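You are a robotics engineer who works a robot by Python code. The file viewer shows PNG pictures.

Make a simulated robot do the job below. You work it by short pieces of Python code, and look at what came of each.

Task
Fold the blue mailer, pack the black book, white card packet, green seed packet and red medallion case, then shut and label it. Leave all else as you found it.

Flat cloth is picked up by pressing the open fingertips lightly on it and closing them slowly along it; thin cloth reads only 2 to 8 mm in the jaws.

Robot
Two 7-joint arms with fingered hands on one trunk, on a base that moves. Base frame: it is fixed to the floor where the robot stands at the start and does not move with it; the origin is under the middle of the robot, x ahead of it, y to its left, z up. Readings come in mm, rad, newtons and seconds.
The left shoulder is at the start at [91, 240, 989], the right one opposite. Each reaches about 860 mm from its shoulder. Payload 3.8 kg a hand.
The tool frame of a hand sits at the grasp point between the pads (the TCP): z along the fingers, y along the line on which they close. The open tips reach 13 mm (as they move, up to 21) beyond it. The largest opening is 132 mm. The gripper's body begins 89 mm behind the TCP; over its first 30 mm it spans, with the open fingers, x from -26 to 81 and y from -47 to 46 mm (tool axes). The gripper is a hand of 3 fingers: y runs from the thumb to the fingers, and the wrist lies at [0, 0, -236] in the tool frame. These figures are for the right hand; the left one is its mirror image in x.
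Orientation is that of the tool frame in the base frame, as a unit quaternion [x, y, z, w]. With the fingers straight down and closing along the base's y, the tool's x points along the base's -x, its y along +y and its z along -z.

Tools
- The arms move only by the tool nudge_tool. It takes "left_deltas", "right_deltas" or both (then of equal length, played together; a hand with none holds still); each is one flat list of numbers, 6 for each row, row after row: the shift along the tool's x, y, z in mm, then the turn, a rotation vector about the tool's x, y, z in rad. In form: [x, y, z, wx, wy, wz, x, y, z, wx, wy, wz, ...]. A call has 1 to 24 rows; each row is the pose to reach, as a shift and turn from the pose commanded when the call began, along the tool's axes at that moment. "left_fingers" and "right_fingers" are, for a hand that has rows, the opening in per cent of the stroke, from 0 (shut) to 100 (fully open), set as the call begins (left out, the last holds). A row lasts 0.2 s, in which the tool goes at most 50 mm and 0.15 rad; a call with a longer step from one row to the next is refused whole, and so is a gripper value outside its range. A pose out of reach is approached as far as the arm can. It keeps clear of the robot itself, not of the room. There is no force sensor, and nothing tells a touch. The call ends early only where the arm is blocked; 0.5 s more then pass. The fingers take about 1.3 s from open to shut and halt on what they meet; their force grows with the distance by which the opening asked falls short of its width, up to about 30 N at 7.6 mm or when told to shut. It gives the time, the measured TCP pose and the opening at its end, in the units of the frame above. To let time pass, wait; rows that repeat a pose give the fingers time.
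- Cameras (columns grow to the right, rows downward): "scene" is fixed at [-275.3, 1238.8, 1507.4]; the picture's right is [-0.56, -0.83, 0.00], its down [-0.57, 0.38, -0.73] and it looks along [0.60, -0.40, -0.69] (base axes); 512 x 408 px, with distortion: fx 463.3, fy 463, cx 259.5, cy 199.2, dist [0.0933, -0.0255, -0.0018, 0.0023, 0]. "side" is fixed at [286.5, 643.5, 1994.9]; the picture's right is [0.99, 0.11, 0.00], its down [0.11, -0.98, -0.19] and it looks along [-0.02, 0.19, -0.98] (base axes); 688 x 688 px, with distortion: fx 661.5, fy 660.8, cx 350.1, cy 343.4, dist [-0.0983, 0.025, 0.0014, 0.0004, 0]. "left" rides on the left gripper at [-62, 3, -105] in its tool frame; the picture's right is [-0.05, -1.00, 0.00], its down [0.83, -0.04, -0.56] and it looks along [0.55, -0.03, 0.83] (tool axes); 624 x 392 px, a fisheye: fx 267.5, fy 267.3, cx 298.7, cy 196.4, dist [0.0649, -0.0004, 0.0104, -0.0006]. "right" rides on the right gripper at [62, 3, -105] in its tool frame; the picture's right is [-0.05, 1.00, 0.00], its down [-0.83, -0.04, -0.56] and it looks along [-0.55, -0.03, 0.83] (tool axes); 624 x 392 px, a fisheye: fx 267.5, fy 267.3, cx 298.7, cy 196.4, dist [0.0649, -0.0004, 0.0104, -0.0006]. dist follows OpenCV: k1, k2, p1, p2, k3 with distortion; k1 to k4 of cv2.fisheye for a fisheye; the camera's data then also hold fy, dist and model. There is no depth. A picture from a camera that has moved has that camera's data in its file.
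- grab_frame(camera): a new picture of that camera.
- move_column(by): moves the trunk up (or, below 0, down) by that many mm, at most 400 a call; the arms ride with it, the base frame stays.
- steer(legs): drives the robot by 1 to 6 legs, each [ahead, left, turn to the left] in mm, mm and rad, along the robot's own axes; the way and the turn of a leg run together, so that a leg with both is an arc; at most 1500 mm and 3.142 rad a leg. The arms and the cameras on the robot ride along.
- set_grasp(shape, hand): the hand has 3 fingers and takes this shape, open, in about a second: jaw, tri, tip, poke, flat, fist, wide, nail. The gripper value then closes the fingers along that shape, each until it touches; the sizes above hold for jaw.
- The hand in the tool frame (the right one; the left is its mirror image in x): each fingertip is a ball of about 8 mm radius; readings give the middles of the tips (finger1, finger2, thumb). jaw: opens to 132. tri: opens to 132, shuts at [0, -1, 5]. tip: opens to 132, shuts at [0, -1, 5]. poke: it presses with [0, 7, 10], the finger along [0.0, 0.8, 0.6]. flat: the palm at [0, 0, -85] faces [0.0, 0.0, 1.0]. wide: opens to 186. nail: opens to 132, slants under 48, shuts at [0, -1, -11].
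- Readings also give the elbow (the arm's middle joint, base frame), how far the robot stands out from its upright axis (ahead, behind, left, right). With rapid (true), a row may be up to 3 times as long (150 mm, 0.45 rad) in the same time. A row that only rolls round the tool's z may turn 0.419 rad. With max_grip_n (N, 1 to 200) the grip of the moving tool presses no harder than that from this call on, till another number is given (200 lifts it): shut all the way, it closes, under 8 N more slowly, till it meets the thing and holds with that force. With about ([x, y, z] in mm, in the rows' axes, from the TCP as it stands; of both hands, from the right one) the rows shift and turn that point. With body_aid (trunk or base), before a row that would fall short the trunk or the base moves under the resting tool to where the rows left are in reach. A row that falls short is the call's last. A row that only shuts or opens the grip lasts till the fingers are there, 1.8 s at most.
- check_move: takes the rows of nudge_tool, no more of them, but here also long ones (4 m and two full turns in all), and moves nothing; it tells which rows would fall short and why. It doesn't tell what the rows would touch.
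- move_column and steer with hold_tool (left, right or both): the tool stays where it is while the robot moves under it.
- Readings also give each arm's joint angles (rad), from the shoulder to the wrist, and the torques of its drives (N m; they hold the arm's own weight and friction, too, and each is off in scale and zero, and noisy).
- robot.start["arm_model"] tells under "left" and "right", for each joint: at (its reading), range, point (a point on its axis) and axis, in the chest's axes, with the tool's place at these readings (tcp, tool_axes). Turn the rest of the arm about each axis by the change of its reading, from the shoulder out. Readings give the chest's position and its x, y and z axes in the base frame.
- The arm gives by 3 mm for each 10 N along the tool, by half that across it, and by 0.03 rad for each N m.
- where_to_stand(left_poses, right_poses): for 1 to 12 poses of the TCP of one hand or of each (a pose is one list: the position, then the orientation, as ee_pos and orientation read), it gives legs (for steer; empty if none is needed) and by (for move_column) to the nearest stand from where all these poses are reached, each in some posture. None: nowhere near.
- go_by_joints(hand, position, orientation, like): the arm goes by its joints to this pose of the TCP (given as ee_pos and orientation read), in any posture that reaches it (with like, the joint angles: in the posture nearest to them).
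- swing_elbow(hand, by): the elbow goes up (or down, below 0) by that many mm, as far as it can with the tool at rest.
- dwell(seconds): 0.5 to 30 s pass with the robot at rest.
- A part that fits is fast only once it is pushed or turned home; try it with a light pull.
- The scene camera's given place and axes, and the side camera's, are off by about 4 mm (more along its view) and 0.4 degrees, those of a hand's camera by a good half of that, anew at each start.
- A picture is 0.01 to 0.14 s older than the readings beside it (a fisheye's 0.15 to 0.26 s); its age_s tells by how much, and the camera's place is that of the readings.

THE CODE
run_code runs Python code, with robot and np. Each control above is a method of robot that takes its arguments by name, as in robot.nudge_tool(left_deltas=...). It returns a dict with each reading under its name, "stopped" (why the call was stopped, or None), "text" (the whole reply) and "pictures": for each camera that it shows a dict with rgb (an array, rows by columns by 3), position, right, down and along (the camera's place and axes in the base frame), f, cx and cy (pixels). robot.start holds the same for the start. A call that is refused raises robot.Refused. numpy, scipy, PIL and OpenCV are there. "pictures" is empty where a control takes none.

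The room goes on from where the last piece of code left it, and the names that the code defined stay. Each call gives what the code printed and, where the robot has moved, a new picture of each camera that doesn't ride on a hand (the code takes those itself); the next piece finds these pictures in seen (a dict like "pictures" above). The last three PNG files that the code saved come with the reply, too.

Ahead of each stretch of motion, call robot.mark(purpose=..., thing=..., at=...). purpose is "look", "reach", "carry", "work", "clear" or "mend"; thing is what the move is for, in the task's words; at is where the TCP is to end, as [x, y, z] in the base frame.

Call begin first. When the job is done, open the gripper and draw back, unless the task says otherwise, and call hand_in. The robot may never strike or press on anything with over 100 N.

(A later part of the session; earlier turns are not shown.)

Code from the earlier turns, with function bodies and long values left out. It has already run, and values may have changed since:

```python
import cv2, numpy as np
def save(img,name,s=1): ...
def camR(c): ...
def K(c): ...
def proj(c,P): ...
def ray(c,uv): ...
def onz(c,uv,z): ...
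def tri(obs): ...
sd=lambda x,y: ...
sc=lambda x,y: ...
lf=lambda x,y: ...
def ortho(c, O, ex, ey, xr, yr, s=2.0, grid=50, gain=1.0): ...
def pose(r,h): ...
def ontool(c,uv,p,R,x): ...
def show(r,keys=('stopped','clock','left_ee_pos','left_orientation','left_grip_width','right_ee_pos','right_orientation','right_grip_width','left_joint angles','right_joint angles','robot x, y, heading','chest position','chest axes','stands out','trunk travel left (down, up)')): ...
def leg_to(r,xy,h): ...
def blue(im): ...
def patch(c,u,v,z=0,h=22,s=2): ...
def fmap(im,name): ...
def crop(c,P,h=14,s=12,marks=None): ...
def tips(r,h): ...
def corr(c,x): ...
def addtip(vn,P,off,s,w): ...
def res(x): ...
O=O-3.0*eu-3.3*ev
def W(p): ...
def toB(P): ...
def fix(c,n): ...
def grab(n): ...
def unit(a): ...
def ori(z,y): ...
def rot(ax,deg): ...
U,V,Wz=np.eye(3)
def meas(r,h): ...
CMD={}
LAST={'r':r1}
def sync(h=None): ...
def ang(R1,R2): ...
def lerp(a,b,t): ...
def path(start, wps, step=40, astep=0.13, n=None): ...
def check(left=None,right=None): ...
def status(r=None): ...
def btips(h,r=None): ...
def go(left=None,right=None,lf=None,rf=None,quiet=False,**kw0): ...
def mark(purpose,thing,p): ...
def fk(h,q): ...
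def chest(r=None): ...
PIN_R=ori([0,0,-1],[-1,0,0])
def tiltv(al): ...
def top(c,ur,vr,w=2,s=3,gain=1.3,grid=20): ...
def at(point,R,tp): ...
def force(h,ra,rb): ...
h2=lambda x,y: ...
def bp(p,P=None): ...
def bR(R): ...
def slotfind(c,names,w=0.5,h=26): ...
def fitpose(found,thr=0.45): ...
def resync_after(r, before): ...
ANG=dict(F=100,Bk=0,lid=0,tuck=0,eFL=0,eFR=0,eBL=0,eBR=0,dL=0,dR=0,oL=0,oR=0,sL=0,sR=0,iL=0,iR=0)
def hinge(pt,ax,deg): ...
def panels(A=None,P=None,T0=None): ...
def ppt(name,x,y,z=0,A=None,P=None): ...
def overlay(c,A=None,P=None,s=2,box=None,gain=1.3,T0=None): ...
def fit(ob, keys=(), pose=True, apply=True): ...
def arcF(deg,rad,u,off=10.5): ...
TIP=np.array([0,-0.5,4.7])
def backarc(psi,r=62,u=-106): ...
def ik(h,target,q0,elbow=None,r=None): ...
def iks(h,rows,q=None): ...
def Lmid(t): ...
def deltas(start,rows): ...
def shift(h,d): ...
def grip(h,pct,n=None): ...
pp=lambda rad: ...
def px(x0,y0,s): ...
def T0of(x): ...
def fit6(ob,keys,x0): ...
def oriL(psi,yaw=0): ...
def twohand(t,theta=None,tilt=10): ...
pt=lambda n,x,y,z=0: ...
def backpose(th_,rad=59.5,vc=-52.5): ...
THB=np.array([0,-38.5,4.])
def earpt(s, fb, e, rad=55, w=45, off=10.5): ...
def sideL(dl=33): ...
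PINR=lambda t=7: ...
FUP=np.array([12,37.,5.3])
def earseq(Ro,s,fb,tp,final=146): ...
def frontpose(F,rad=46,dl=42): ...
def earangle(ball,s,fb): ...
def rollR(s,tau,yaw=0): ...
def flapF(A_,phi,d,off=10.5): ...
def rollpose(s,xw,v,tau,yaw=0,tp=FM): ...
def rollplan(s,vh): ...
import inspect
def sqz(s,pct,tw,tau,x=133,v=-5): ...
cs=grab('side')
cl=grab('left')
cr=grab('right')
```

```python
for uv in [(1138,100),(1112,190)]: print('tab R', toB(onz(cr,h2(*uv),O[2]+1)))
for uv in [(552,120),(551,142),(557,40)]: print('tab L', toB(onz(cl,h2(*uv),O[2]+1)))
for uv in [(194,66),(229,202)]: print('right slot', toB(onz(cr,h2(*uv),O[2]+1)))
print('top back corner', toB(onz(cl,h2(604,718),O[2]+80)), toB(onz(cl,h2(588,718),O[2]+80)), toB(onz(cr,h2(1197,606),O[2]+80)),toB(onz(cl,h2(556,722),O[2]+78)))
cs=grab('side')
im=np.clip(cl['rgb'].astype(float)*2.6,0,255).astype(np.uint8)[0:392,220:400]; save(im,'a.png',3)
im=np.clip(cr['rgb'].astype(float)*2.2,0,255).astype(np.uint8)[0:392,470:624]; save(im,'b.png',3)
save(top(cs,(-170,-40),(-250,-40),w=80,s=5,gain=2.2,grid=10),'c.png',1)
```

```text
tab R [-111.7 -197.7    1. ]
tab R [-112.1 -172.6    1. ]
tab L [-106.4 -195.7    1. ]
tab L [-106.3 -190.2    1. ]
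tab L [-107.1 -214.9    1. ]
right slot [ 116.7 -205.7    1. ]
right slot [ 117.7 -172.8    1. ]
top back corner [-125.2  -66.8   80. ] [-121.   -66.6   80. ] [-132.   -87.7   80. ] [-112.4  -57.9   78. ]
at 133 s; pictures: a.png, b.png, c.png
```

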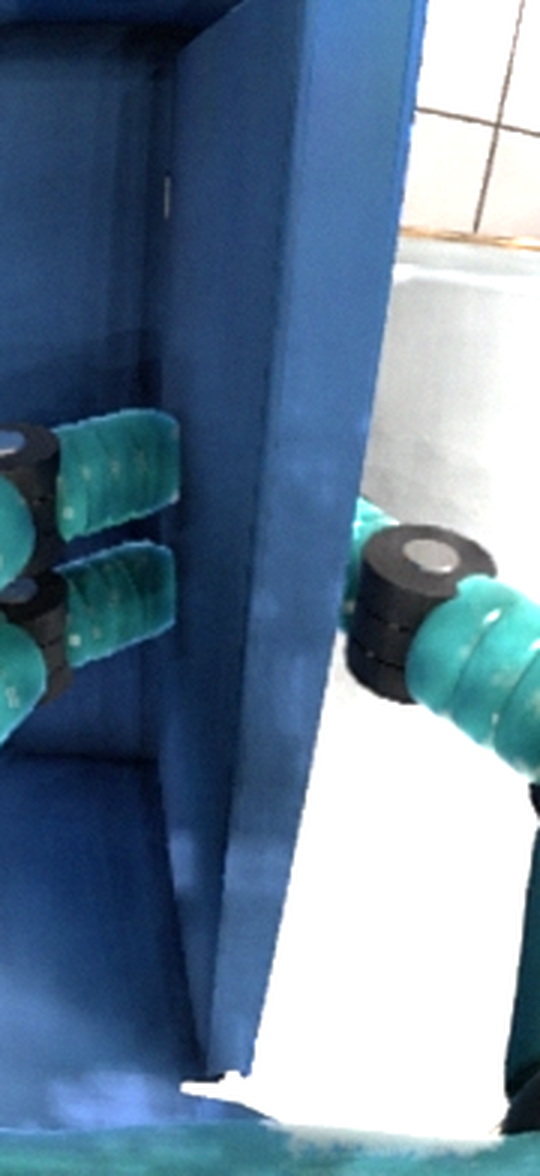

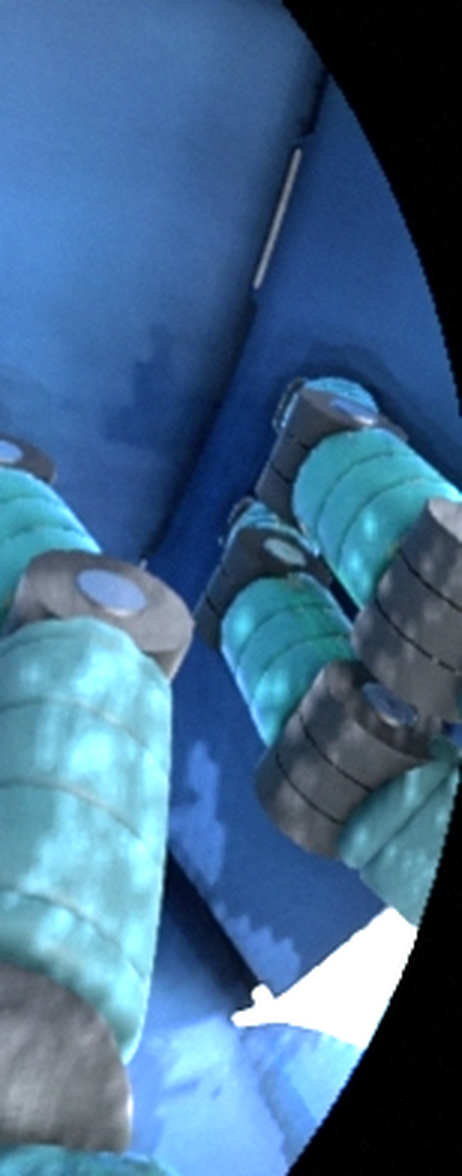

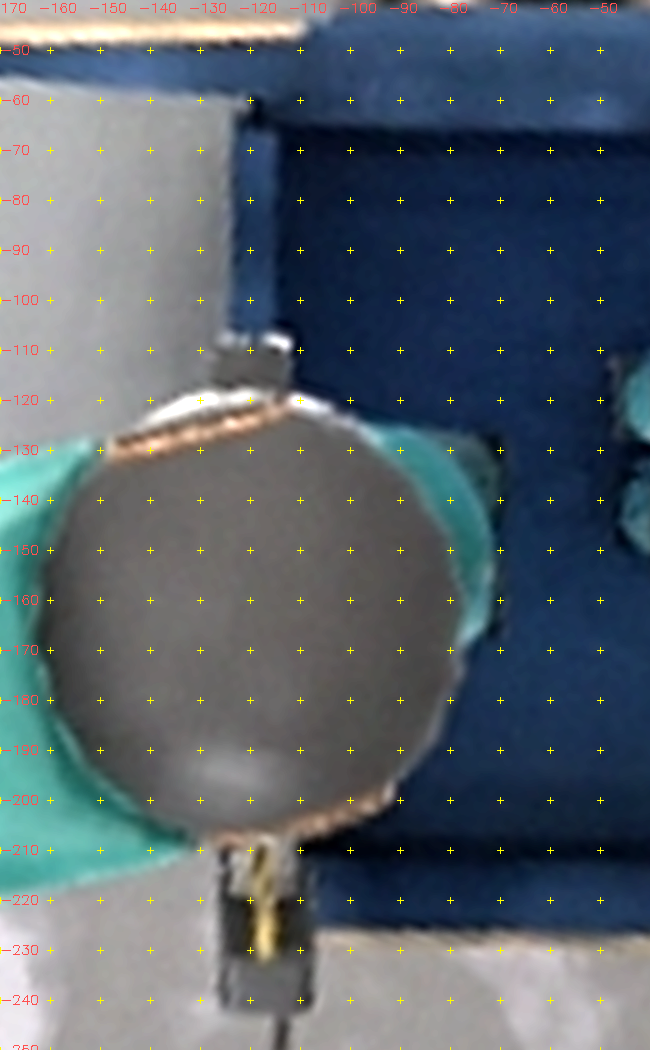

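```python
r0=LAST['r']
p,R=CMD['left']
r=go([(p+[-2,0,1],R),(p+[-4,0,2],R)]); print(btips('left'), r['left_fingertips'])
try: print(force('left',r0,r))
except Exception as e: print(e)
cl=grab('left'); cr=grab('right')
im=np.clip(cl['rgb'].astype(float)*2.6,0,255).astype(np.uint8)[0:392,220:400]; save(im,'a.png',3)
im=np.clip(cr['rgb'].astype(float)*2.2,0,255).astype(np.uint8)[0:392,470:624]; save(im,'b.png',3)
```

```text
left p [-121.5 -147.7   34.2] err [ 1.6  0.1 -0.9] aerr [ 0.3 -0.3  0.1] g 13.5 q 1.32 0.90 -1.00 2.01 -1.84 1.67 2.88 elb [-403. -247.  244.]
right p [  32.9 -132.3   14.6] err [-0.1  1.2 10.6] aerr [0.  0.5 0.4] g 113.9 q 2.02 0.68 -1.84 1.82 1.59 -1.03 -0.03 elb [ 294. -187.  398.]
[[-112.  -160.4   30.4]
 [-110.2 -135.7   30.4]
 [-131.7 -147.5   32.6]] [[-12.6, 9.6, 3.8], [12.1, 11.1, 3.9], [0.1, -10.3, 1.5]]
[ 3.6  0.5 -4.4]
at 134 s; pictures: scene, side, a.png, b.png
```

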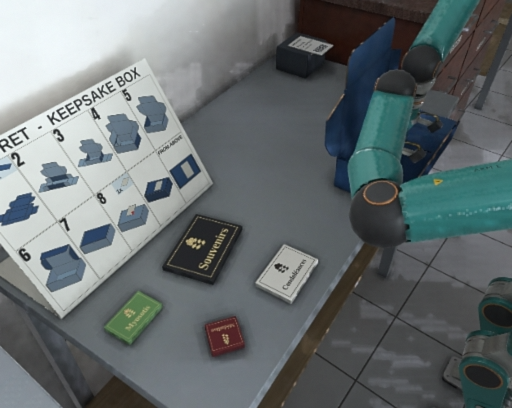

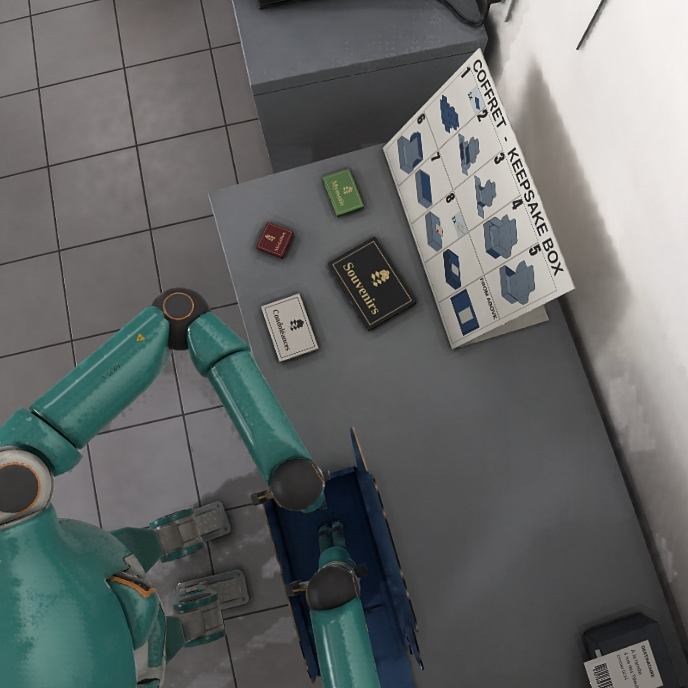

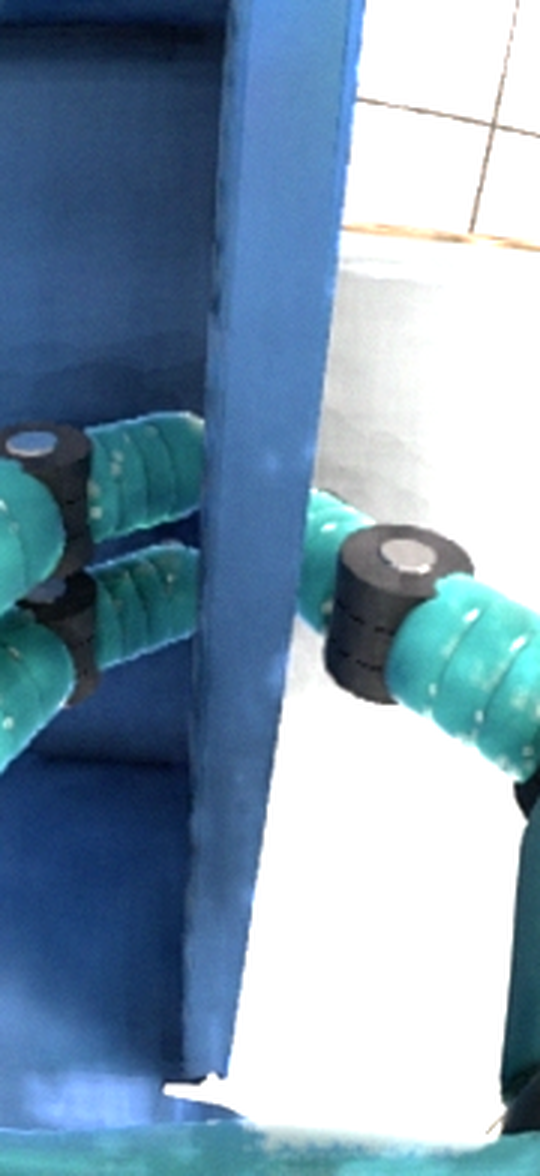

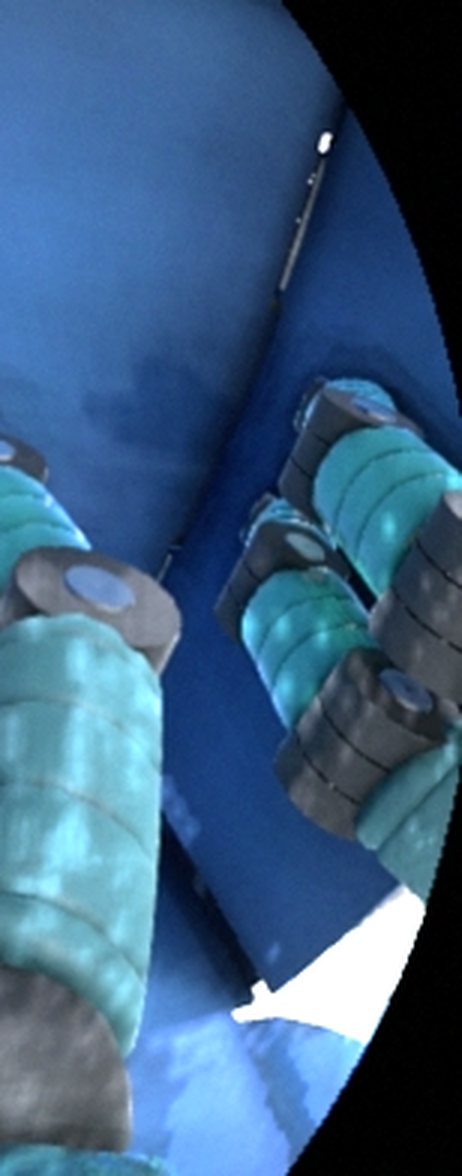

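```python
p,R=CMD['left']
r=go([(p+[1.5,0,-4],R)]); print(btips('left'), r['left_fingertips'])
r=grip('left',25); print(btips('left')); status()
cl=grab('left'); cr=grab('right'); cs=grab('side')
im=np.clip(cl['rgb'].astype(float)*2.6,0,255).astype(np.uint8)[0:392,220:400]; save(im,'a.png',3)
im=np.clip(cr['rgb'].astype(float)*2.2,0,255).astype(np.uint8)[0:392,470:624]; save(im,'b.png',3)
save(top(cs,(-170,-40),(-250,-40),w=80,s=5,gain=2.2,grid=10),'c.png',1)
```

```text
left p [-121.5 -147.7   33.7] err [0.1 0.1 2.6] aerr [ 0.5 -0.2  0.1] g 13.5 q 1.32 0.90 -1.00 2.01 -1.84 1.67 2.88 elb [-403. -247.  244.]
right p [  32.8 -132.3   14.7] err [-0.2  1.2 10.7] aerr [0.1 0.7 0.4] g 114.0 q 2.02 0.67 -1.84 1.82 1.59 -1.03 -0.03 elb [ 288. -187.  398.]
[[-112.  -160.4   29.8]
 [-110.2 -135.7   30. ]
 [-131.7 -147.5   32.2]] [[-12.6, 9.6, 3.8], [12.1, 11.1, 3.9], [0.1, -10.3, 1.5]]
grip left None 33.3 [[-12.6, 23.5, 4.7], [12.1, 24.3, 4.6], [-0.9, -24.3, 4.0]] 135.8
[[ -97.2 -160.6   26.9]
 [ -96.2 -135.9   27.1]
 [-144.9 -148.4   27.5]]
left p [-120.6 -147.8   31.6] err [0.9 0.1 0.5] aerr [ 0.3 -0.2  0.1] g 33.3 q 1.32 0.90 -1.00 2.01 -1.84 1.67 2.88 elb [-404. -249.  244.]
right p [  32.7 -132.4   14.6] err [-0.3  1.1 10.6] aerr [0.1 0.7 0.4] g 114.0 q 2.02 0.67 -1.84 1.82 1.59 -1.03 -0.03 elb [ 288. -187.  398.]
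at 136 s; pictures: scene, side, a.png, b.png, c.png
```

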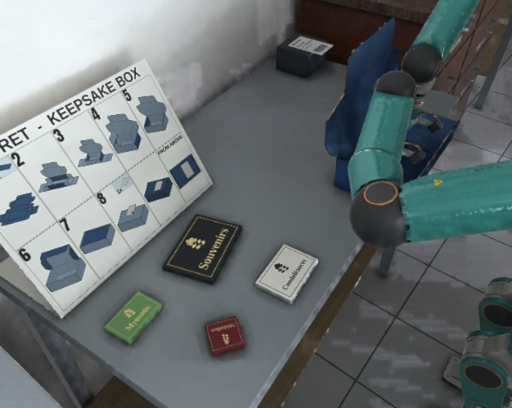

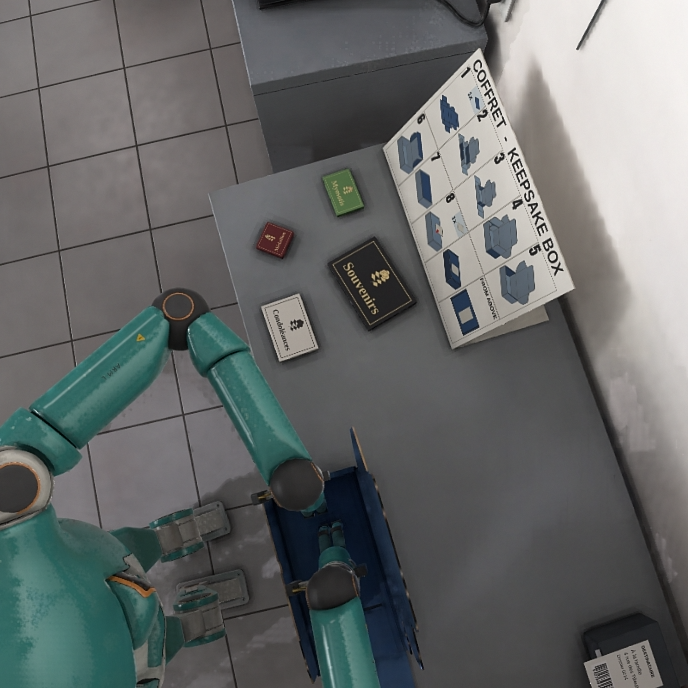

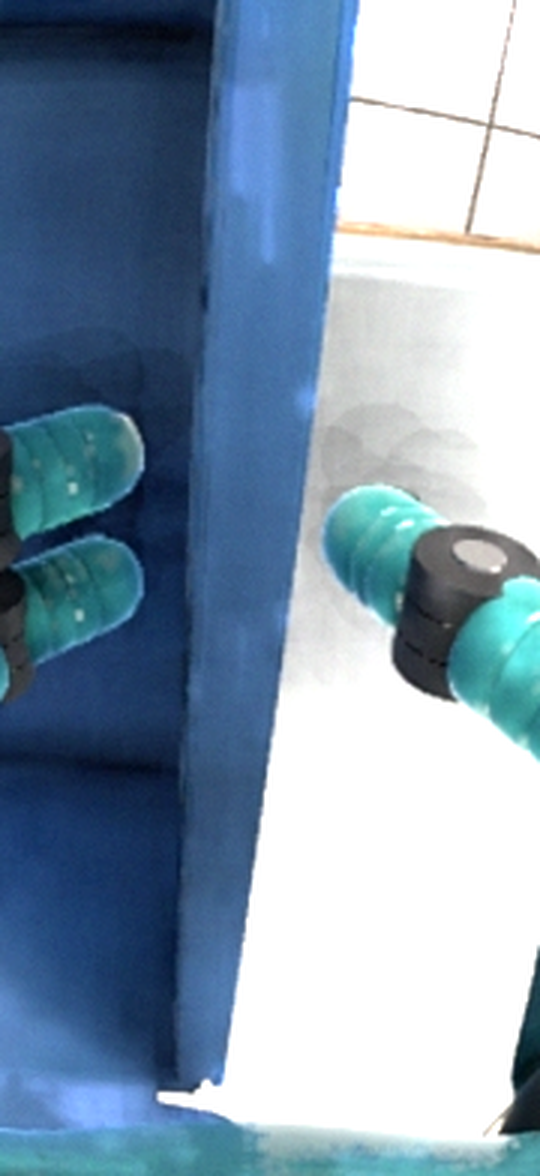

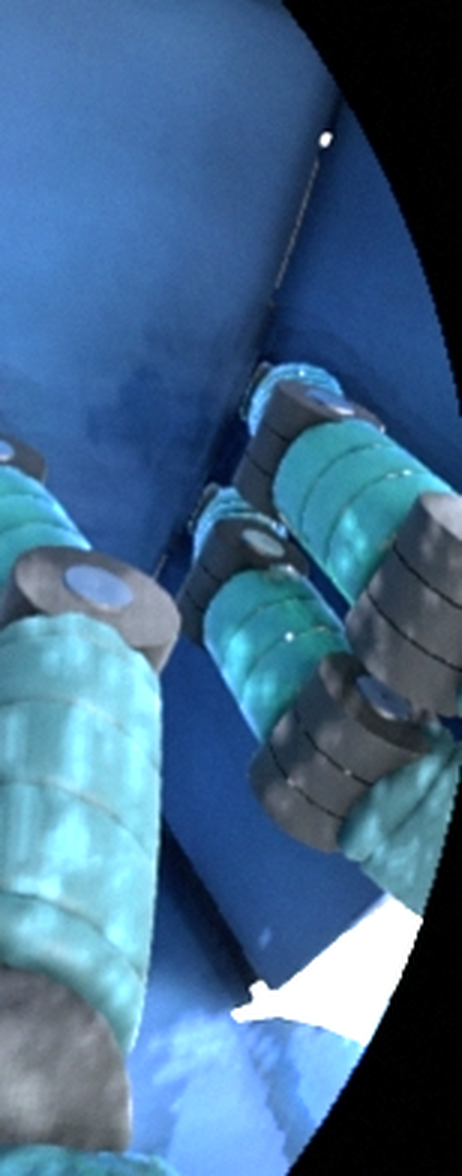

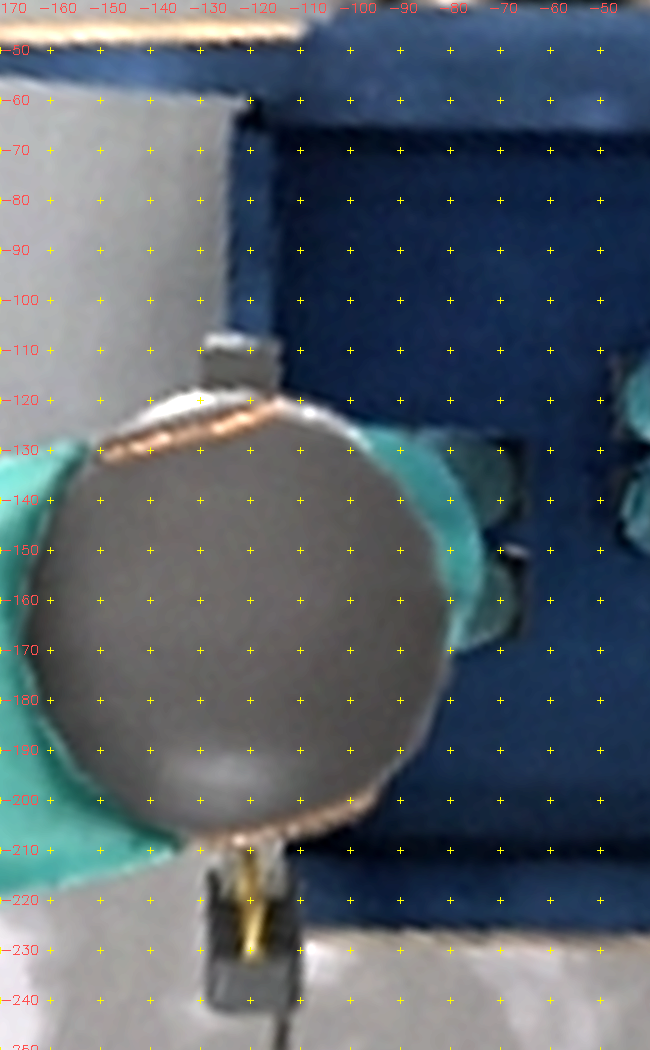

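```python
ANG.update(oL=90,sL=90,iL=90,eFL=90,eBL=90,F=88,Bk=86)
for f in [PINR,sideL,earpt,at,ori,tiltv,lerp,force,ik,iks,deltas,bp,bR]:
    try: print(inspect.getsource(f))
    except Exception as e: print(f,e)
print(PIN_R,FUP,THB,TIP)
print(LAST['r']['right_fingertips'])
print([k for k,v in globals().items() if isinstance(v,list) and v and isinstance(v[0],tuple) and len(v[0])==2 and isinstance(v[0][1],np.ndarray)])
```

```text
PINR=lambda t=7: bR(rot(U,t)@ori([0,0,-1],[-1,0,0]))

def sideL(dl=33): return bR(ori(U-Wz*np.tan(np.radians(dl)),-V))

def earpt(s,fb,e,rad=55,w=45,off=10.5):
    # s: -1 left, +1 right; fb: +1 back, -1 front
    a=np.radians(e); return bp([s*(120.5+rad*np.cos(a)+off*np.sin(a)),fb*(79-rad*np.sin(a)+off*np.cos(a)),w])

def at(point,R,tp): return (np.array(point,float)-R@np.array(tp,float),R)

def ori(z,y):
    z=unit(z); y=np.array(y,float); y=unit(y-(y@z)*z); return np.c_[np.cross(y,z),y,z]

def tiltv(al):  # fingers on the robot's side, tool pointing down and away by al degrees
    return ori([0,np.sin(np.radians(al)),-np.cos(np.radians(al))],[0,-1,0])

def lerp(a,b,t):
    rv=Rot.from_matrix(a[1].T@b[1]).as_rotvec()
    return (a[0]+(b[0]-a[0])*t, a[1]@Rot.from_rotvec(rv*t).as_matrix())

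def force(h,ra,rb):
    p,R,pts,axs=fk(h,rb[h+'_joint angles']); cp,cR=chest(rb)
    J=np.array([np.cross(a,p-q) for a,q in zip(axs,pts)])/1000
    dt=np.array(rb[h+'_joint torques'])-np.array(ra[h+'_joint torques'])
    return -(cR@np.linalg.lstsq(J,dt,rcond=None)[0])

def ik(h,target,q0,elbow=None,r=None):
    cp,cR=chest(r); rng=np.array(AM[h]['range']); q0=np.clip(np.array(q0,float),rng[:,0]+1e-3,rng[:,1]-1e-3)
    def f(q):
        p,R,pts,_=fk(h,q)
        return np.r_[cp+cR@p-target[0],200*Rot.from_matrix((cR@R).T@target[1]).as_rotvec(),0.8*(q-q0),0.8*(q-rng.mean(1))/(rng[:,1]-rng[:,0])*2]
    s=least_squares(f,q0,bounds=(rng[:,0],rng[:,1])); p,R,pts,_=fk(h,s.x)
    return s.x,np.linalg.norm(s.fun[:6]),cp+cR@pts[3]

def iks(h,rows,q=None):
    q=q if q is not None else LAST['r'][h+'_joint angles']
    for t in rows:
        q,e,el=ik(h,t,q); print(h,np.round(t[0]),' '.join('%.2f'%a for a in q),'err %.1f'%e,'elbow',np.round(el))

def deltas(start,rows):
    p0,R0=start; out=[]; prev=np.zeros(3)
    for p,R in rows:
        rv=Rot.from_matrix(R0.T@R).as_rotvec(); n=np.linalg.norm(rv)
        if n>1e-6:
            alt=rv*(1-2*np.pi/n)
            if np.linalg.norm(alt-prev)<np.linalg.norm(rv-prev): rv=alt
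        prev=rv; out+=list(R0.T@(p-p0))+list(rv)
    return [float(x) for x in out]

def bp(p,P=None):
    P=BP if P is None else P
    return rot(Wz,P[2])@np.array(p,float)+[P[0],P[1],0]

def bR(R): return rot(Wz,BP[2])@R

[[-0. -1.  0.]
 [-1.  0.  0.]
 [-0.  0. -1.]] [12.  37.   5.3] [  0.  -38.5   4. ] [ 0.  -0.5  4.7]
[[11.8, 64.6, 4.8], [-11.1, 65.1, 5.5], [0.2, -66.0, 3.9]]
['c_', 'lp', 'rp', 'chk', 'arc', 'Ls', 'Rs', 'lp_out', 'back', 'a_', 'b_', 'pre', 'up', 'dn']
at 136 s; pictures: none, as the robot has not moved
```

```python
cc=grab('scene')
save(np.clip(cv2.resize(cc['rgb'][0:260,330:512],None,fx=4,fy=4,interpolation=cv2.INTER_CUBIC)*1.5,0,255).astype(np.uint8),'a.png',1)
print(toB(onz(cc,(458,97),O[2]-2.5)))
cl=grab('left'); save(cl['rgb'],'b.png',2)
```

```text
[ 408.7 -182.2   -2.5]
at 136 s; pictures: a.png, b.png
```

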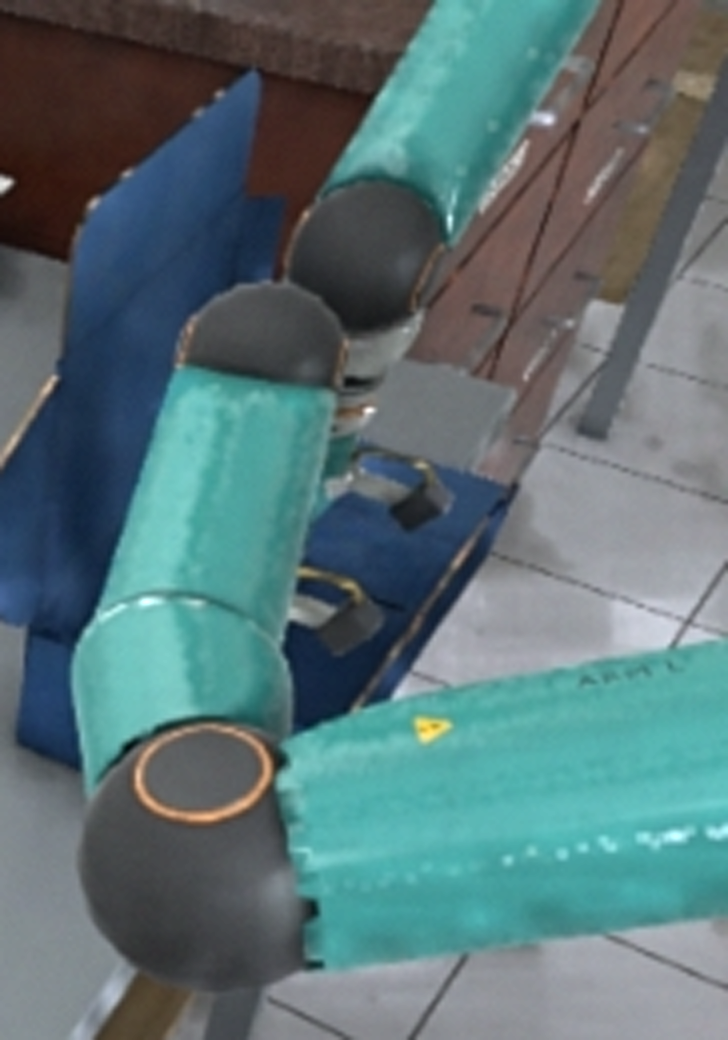

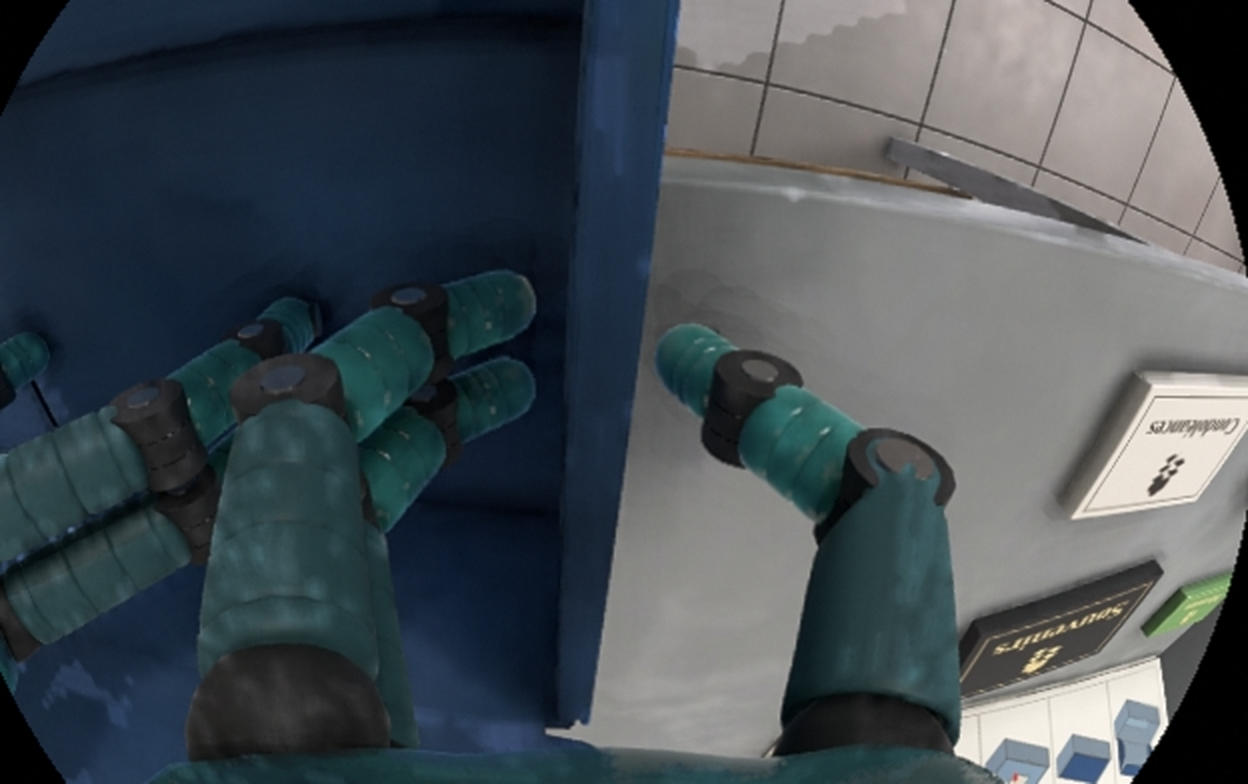

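```python
P4=lambda x,y:(330+(x+.5)/4-.5,(y+.5)/4-.5)
for q in [(520,478),(548,420),(590,305)]: print('floor',toB(onz(cc,P4(*q),0)))
print('leg', toB(onz(cc,P4(592,433),0)))
for z in (750,800,850,900): print(z,[np.round(toB(onz(cc,P4(*q),z))) for q in [(0,8),(370,62),(690,5)]])
save(top(cc,(300,1300),(-600,500),w=-802,s=1,gain=1.4,grid=100),'a.png',1)
```

```text
floor [1638.1  -62.6 -802. ]
floor [1810.8  -51.1 -802. ]
floor [2184.7   -7.5 -802. ]
leg [1808.  -113.5 -802. ]
750 [array([970., 505., -52.]), array([1032.,  131.,  -52.]), array([1325.,  -94.,  -52.])]
800 [array([847., 448.,  -2.]), array([906.,  98.,  -2.]), array([1179., -111.,   -2.])]
850 [array([725., 391.,  48.]), array([779.,  66.,  48.]), array([1033., -129.,   48.])]
900 [array([602., 333.,  98.]), array([652.,  34.,  98.]), array([ 887., -146.,   98.])]
at 136 s; pictures: a.png
```

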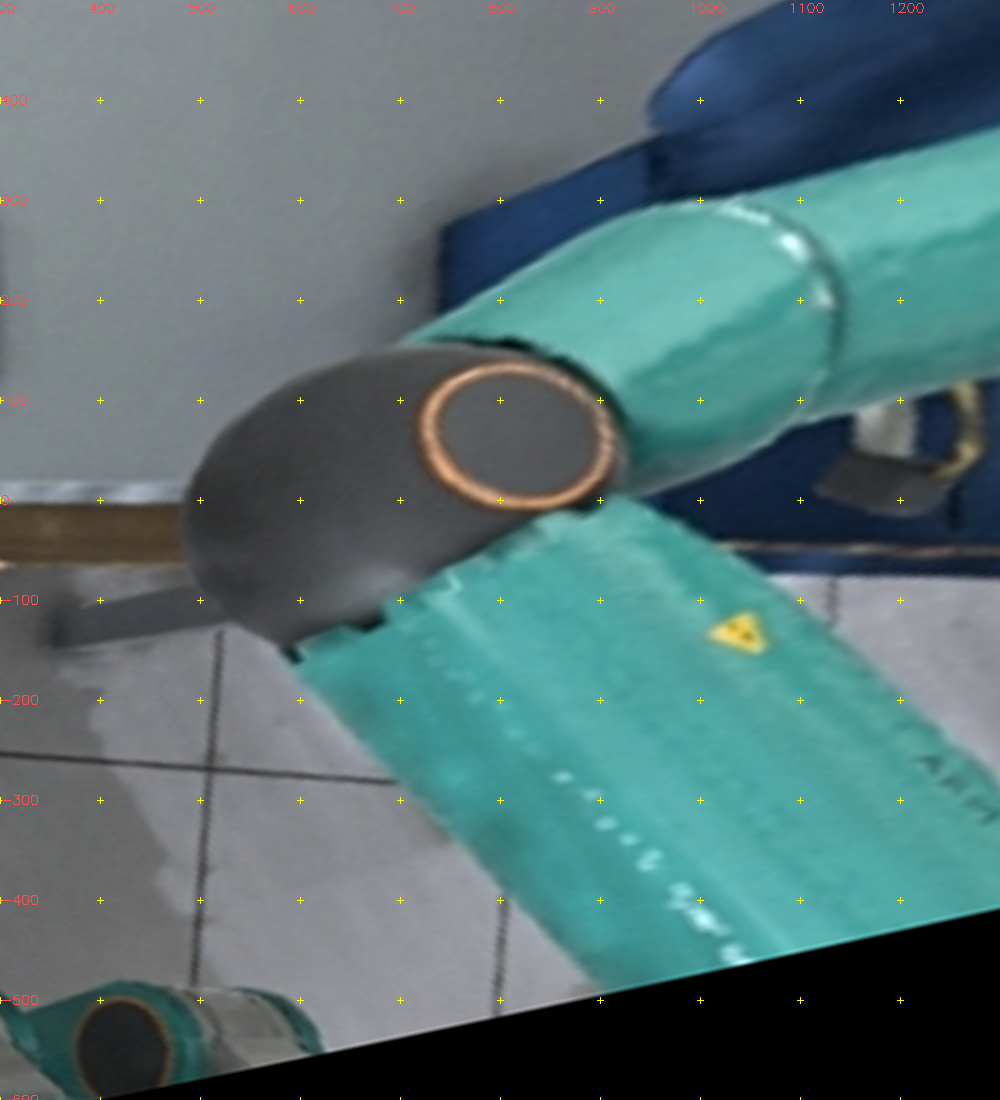

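```python
def sideR(dl=50): return bR(ori(-U-Wz*np.tan(np.radians(dl)),-V))
SR=sideR(50); FUPR=np.array([-12,37,5.3])
PINL=bR(rot(Wz,-35)@ori([0,0,-1],[1,0,0]))
pL,RL=CMD['left']; pR,RR=CMD['right']
l1=[(pL+[0,0,25],RL),(pL+[1,0,55],RL),(pL+[8,2,78],lerp((pL,RL),(pL,PINL),0.1)[1])]
r1=[(pR+[0,0,22],RR),(pR+[8,0,55],RR),(pR+[28,-3,88],lerp((pR,RR),(pR,SR),0.06)[1])]
pin=bp([-43,18,5])
eF=lambda e,rad,w=35: at(earpt(1,-1,e,rad,w),SR,FUPR)
eB=lambda e,rad,w=30: at(earpt(1,1,e,rad,w),SR,THB)
s0=eF(-11,48)
r2=path(r1[-1],[(bp([130,-25,112]),lerp((pR,RR),(pR,SR),0.55)[1]),(s0[0]+[22,0,55],SR),s0],step=38,astep=0.14)
n=len(r2); print(n)
l2=path(l1[-1],[(pin+[-25,-6,106],lerp((pL,RL),(pL,PINL),0.6)[1]),(pin+[0,0,92],PINL),(pin+[0,0,22],PINL)],n=n-3)+[(pin+[0,0,12],PINL),(pin+[0,0,5],PINL),(pin,PINL)]
arcF=[eF(e,r_) for e,r_ in ((5,46),(25,46),(47,47),(70,49),(93,52),(115,56),(132,60),(143,61))]
backF=[at(bp([x,y,w]),SR,THB) for x,y,w in ((120,40,30),(160,42,30),(195,52,31),(213,76,32),(203,99,31))]+[eB(-10,56)]
arcB=[eB(e,r_) for e,r_ in ((6,53),(26,51),(48,50),(70,50),(92,51),(113,53),(130,55),(141,56))]
for p,R in r1+r2+arcF+backF+arcB: print(np.round(p),'Fup',np.round(p+R@FUPR),'T',np.round(p+R@THB))
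for p,R in l1+l2: print(np.round(p),np.round(R[:,1],2))
check(left=(l1+l2)[:24],right=(r1+r2)[:24])
check(right=[r2[5],r2[-1]]+arcF+backF+arcB)
```

```text
13
[  33. -134.   26.] Fup [  -4. -121.   21.] T [  72. -133.   22.]
[  41. -134.   59.] Fup [   4. -121.   54.] T [  80. -133.   55.]
[  61. -136.   92.] Fup [  23. -127.   89.] T [  99. -133.   87.]
[  73. -142.   95.] Fup [  34. -138.   94.] T [ 110. -134.   89.]
[  84. -148.   99.] Fup [  45. -149.   99.] T [ 120. -135.   91.]
[  96. -154.  102.] Fup [  57. -159.  104.] T [ 129. -136.   94.]
[ 107. -160.  105.] Fup [  69. -170.  109.] T [ 138. -137.   97.]
[ 119. -165.  109.] Fup [  83. -180.  113.] T [ 146. -139.  100.]
[ 130. -171.  112.] Fup [  97. -191.  117.] T [ 154. -142.  103.]
[ 143. -178.  107.] Fup [ 112. -202.  112.] T [ 162. -145.   99.]
[ 156. -185.  102.] Fup [ 128. -212.  108.] T [ 170. -150.   95.]
[ 169. -192.   98.] Fup [ 145. -223.  103.] T [ 178. -155.   91.]
[ 181. -198.   93.] Fup [ 162. -232.   98.] T [ 186. -160.   88.]
[ 194. -205.   88.] Fup [ 179. -241.   92.] T [ 194. -167.   85.]
[ 191. -208.   66.] Fup [ 178. -245.   69.] T [ 189. -169.   63.]
[ 177. -208.   31.] Fup [ 164. -245.   35.] T [ 175. -169.   28.]
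[ 179. -195.   31.] Fup [ 166. -232.   35.] T [ 177. -156.   28.]
[ 179. -179.   31.] Fup [ 166. -215.   35.] T [ 177. -140.   28.]
[ 173. -161.   31.] Fup [ 160. -198.   35.] T [ 171. -123.   28.]
[ 160. -146.   31.] Fup [ 147. -183.   35.] T [ 158. -107.   28.]
[ 141. -136.   31.] Fup [ 128. -172.   35.] T [139. -97.  28.]
[ 119. -133.   31.] Fup [ 106. -169.   35.] T [117. -94.  28.]
[ 101. -136.   31.] Fup [  88. -173.   35.] T [ 99. -97.  28.]
[  91. -142.   31.] Fup [  78. -179.   35.] T [  89. -104.   28.]
[ 123. -144.   33.] Fup [ 110. -181.   37.] T [ 120. -106.   30.]
[ 163. -143.   33.] Fup [ 150. -180.   37.] T [ 161. -104.   30.]
[ 198. -133.   34.] Fup [ 185. -170.   38.] T [196. -95.  31.]
[ 216. -109.   35.] Fup [ 203. -146.   39.] T [214. -71.  32.]
[206. -86.  34.] Fup [ 193. -123.   38.] T [204. -48.  31.]
[177. -86.  33.] Fup [ 164. -123.   37.] T [175. -47.  30.]
[ 177. -101.   33.] Fup [ 164. -138.   37.] T [175. -63.  30.]
[ 174. -119.   33.] Fup [ 161. -156.   37.] T [172. -80.  30.]
[ 164. -136.   33.] Fup [ 151. -173.   37.] T [162. -97.  30.]
[ 150. -149.   33.] Fup [ 137. -186.   37.] T [ 148. -110.   30.]
[ 132. -157.   33.] Fup [ 119. -194.   37.] T [ 130. -118.   30.]
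[ 112. -158.   33.] Fup [  99. -195.   37.] T [ 110. -120.   30.]
[  96. -154.   33.] Fup [  83. -191.   37.] T [  94. -115.   30.]
[  86. -148.   33.] Fup [  73. -185.   37.] T [  84. -110.   30.]
[-122. -148.   56.] [ 1. -0.  0.]
[-121. -148.   86.] [ 1. -0.  0.]
[-114. -146.  109.] [ 1.  -0.1  0. ]
[-102. -142.  110.] [ 1.  -0.1  0. ]
[ -90. -139.  110.] [ 1.  -0.2  0. ]
[ -79. -135.  111.] [ 0.9 -0.3  0. ]
[ -67. -132.  111.] [ 0.9 -0.4  0. ]
[ -59. -130.  106.] [ 0.9 -0.5  0. ]
[ -51. -128.  102.] [ 0.9 -0.5  0. ]
[ -43. -126.   97.] [ 0.8 -0.6  0. ]
[ -43. -126.   75.] [ 0.8 -0.6  0. ]
[ -43. -126.   51.] [ 0.8 -0.6  0. ]
[ -43. -126.   27.] [ 0.8 -0.6  0. ]
[ -43. -126.   17.] [ 0.8 -0.6  0. ]
[ -43. -126.   10.] [ 0.8 -0.6  0. ]
[ -43. -126.    5.] [ 0.8 -0.6  0. ]
every row is in reach
left fingertips at the last pose, as now bent (base frame): [[248.0, 530.0, 802.0], [271.0, 525.0, 802.0], [270.0, 574.0, 803.0]]
right fingertips at the last pose, as now bent (base frame): [[216.0, 287.0, 822.0], [209.0, 305.0, 836.0], [334.0, 345.0, 830.0]]
every row is in reach
right fingertips at the last pose, as now bent (base frame): [[235.0, 394.0, 823.0], [228.0, 412.0, 838.0], [353.0, 452.0, 832.0]]
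at 136 s; pictures: scene, side
```

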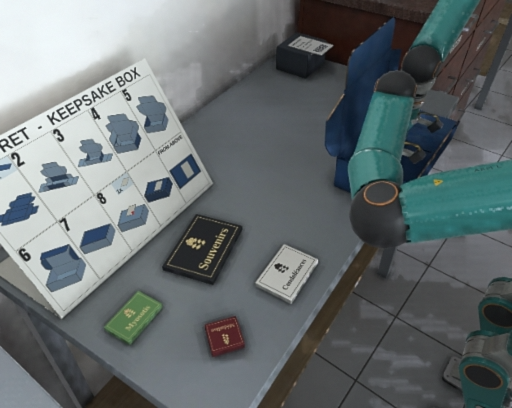

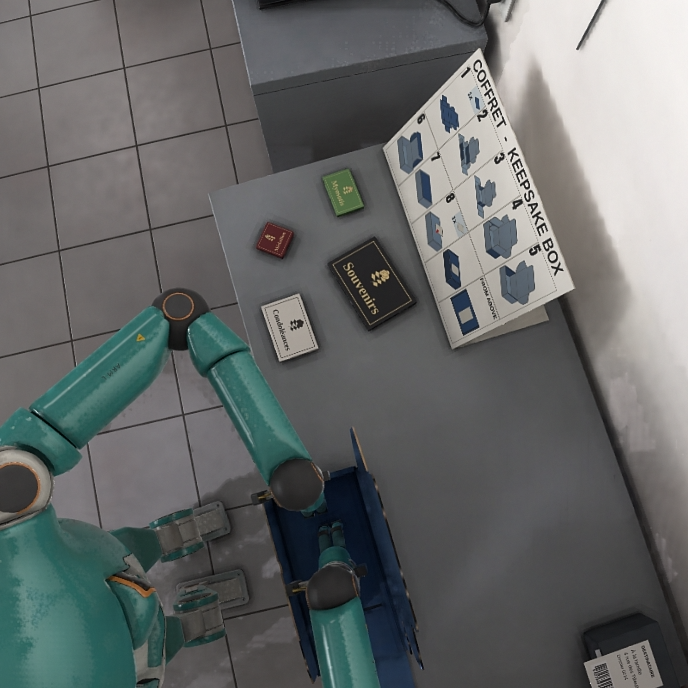

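```python
r2=path(r1[-1],[(bp([130,-25,116]),lerp((pR,RR),(pR,SR),0.55)[1]),(s0[0]+[22,0,64],SR),s0],n=13)
mark('reach','blue mailer: right ears',s0[0])
go(l1,r1,quiet=True)
go(l2,r2,lf=86,rf=45)
print(btips('left'),btips('right'))
cs=grab('side'); cl=grab('left'); cr=grab('right')
save(overlay(cs,s=3,box=(220,350,580,688),gain=1.4),'a.png',1)
save(overlay(cr,s=2,gain=1.5),'b.png',1)
save(overlay(cl,s=2,gain=1.5),'c.png',1)
```

```text
left p [ -38.5 -124.7   13.8] err [4.3 1.1 8.8] aerr [ 0.2 -0.4  0.2] g 113.6 q 1.51 0.70 -1.18 1.80 -1.83 1.58 2.34 elb [-330. -204.  253.]
right p [ 179.5 -208.3   31.5] err [ 2.  -0.4  0.2] aerr [ 0.1 -0.1  0.3] g 59.6 q 1.67 1.57 -1.84 2.21 2.13 -0.47 -2.69 elb [ 526. -354.  382.]
[[   7.7 -171.9    8.7]
 [  21.9 -152.7   10.4]
 [ -92.6  -86.8    9.8]] [[ 185.2 -246.7   19.7]
 [ 167.1 -246.3   34.8]
 [ 177.3 -169.    28.3]]
at 141 s; pictures: scene, side, a.png, b.png, c.png
```

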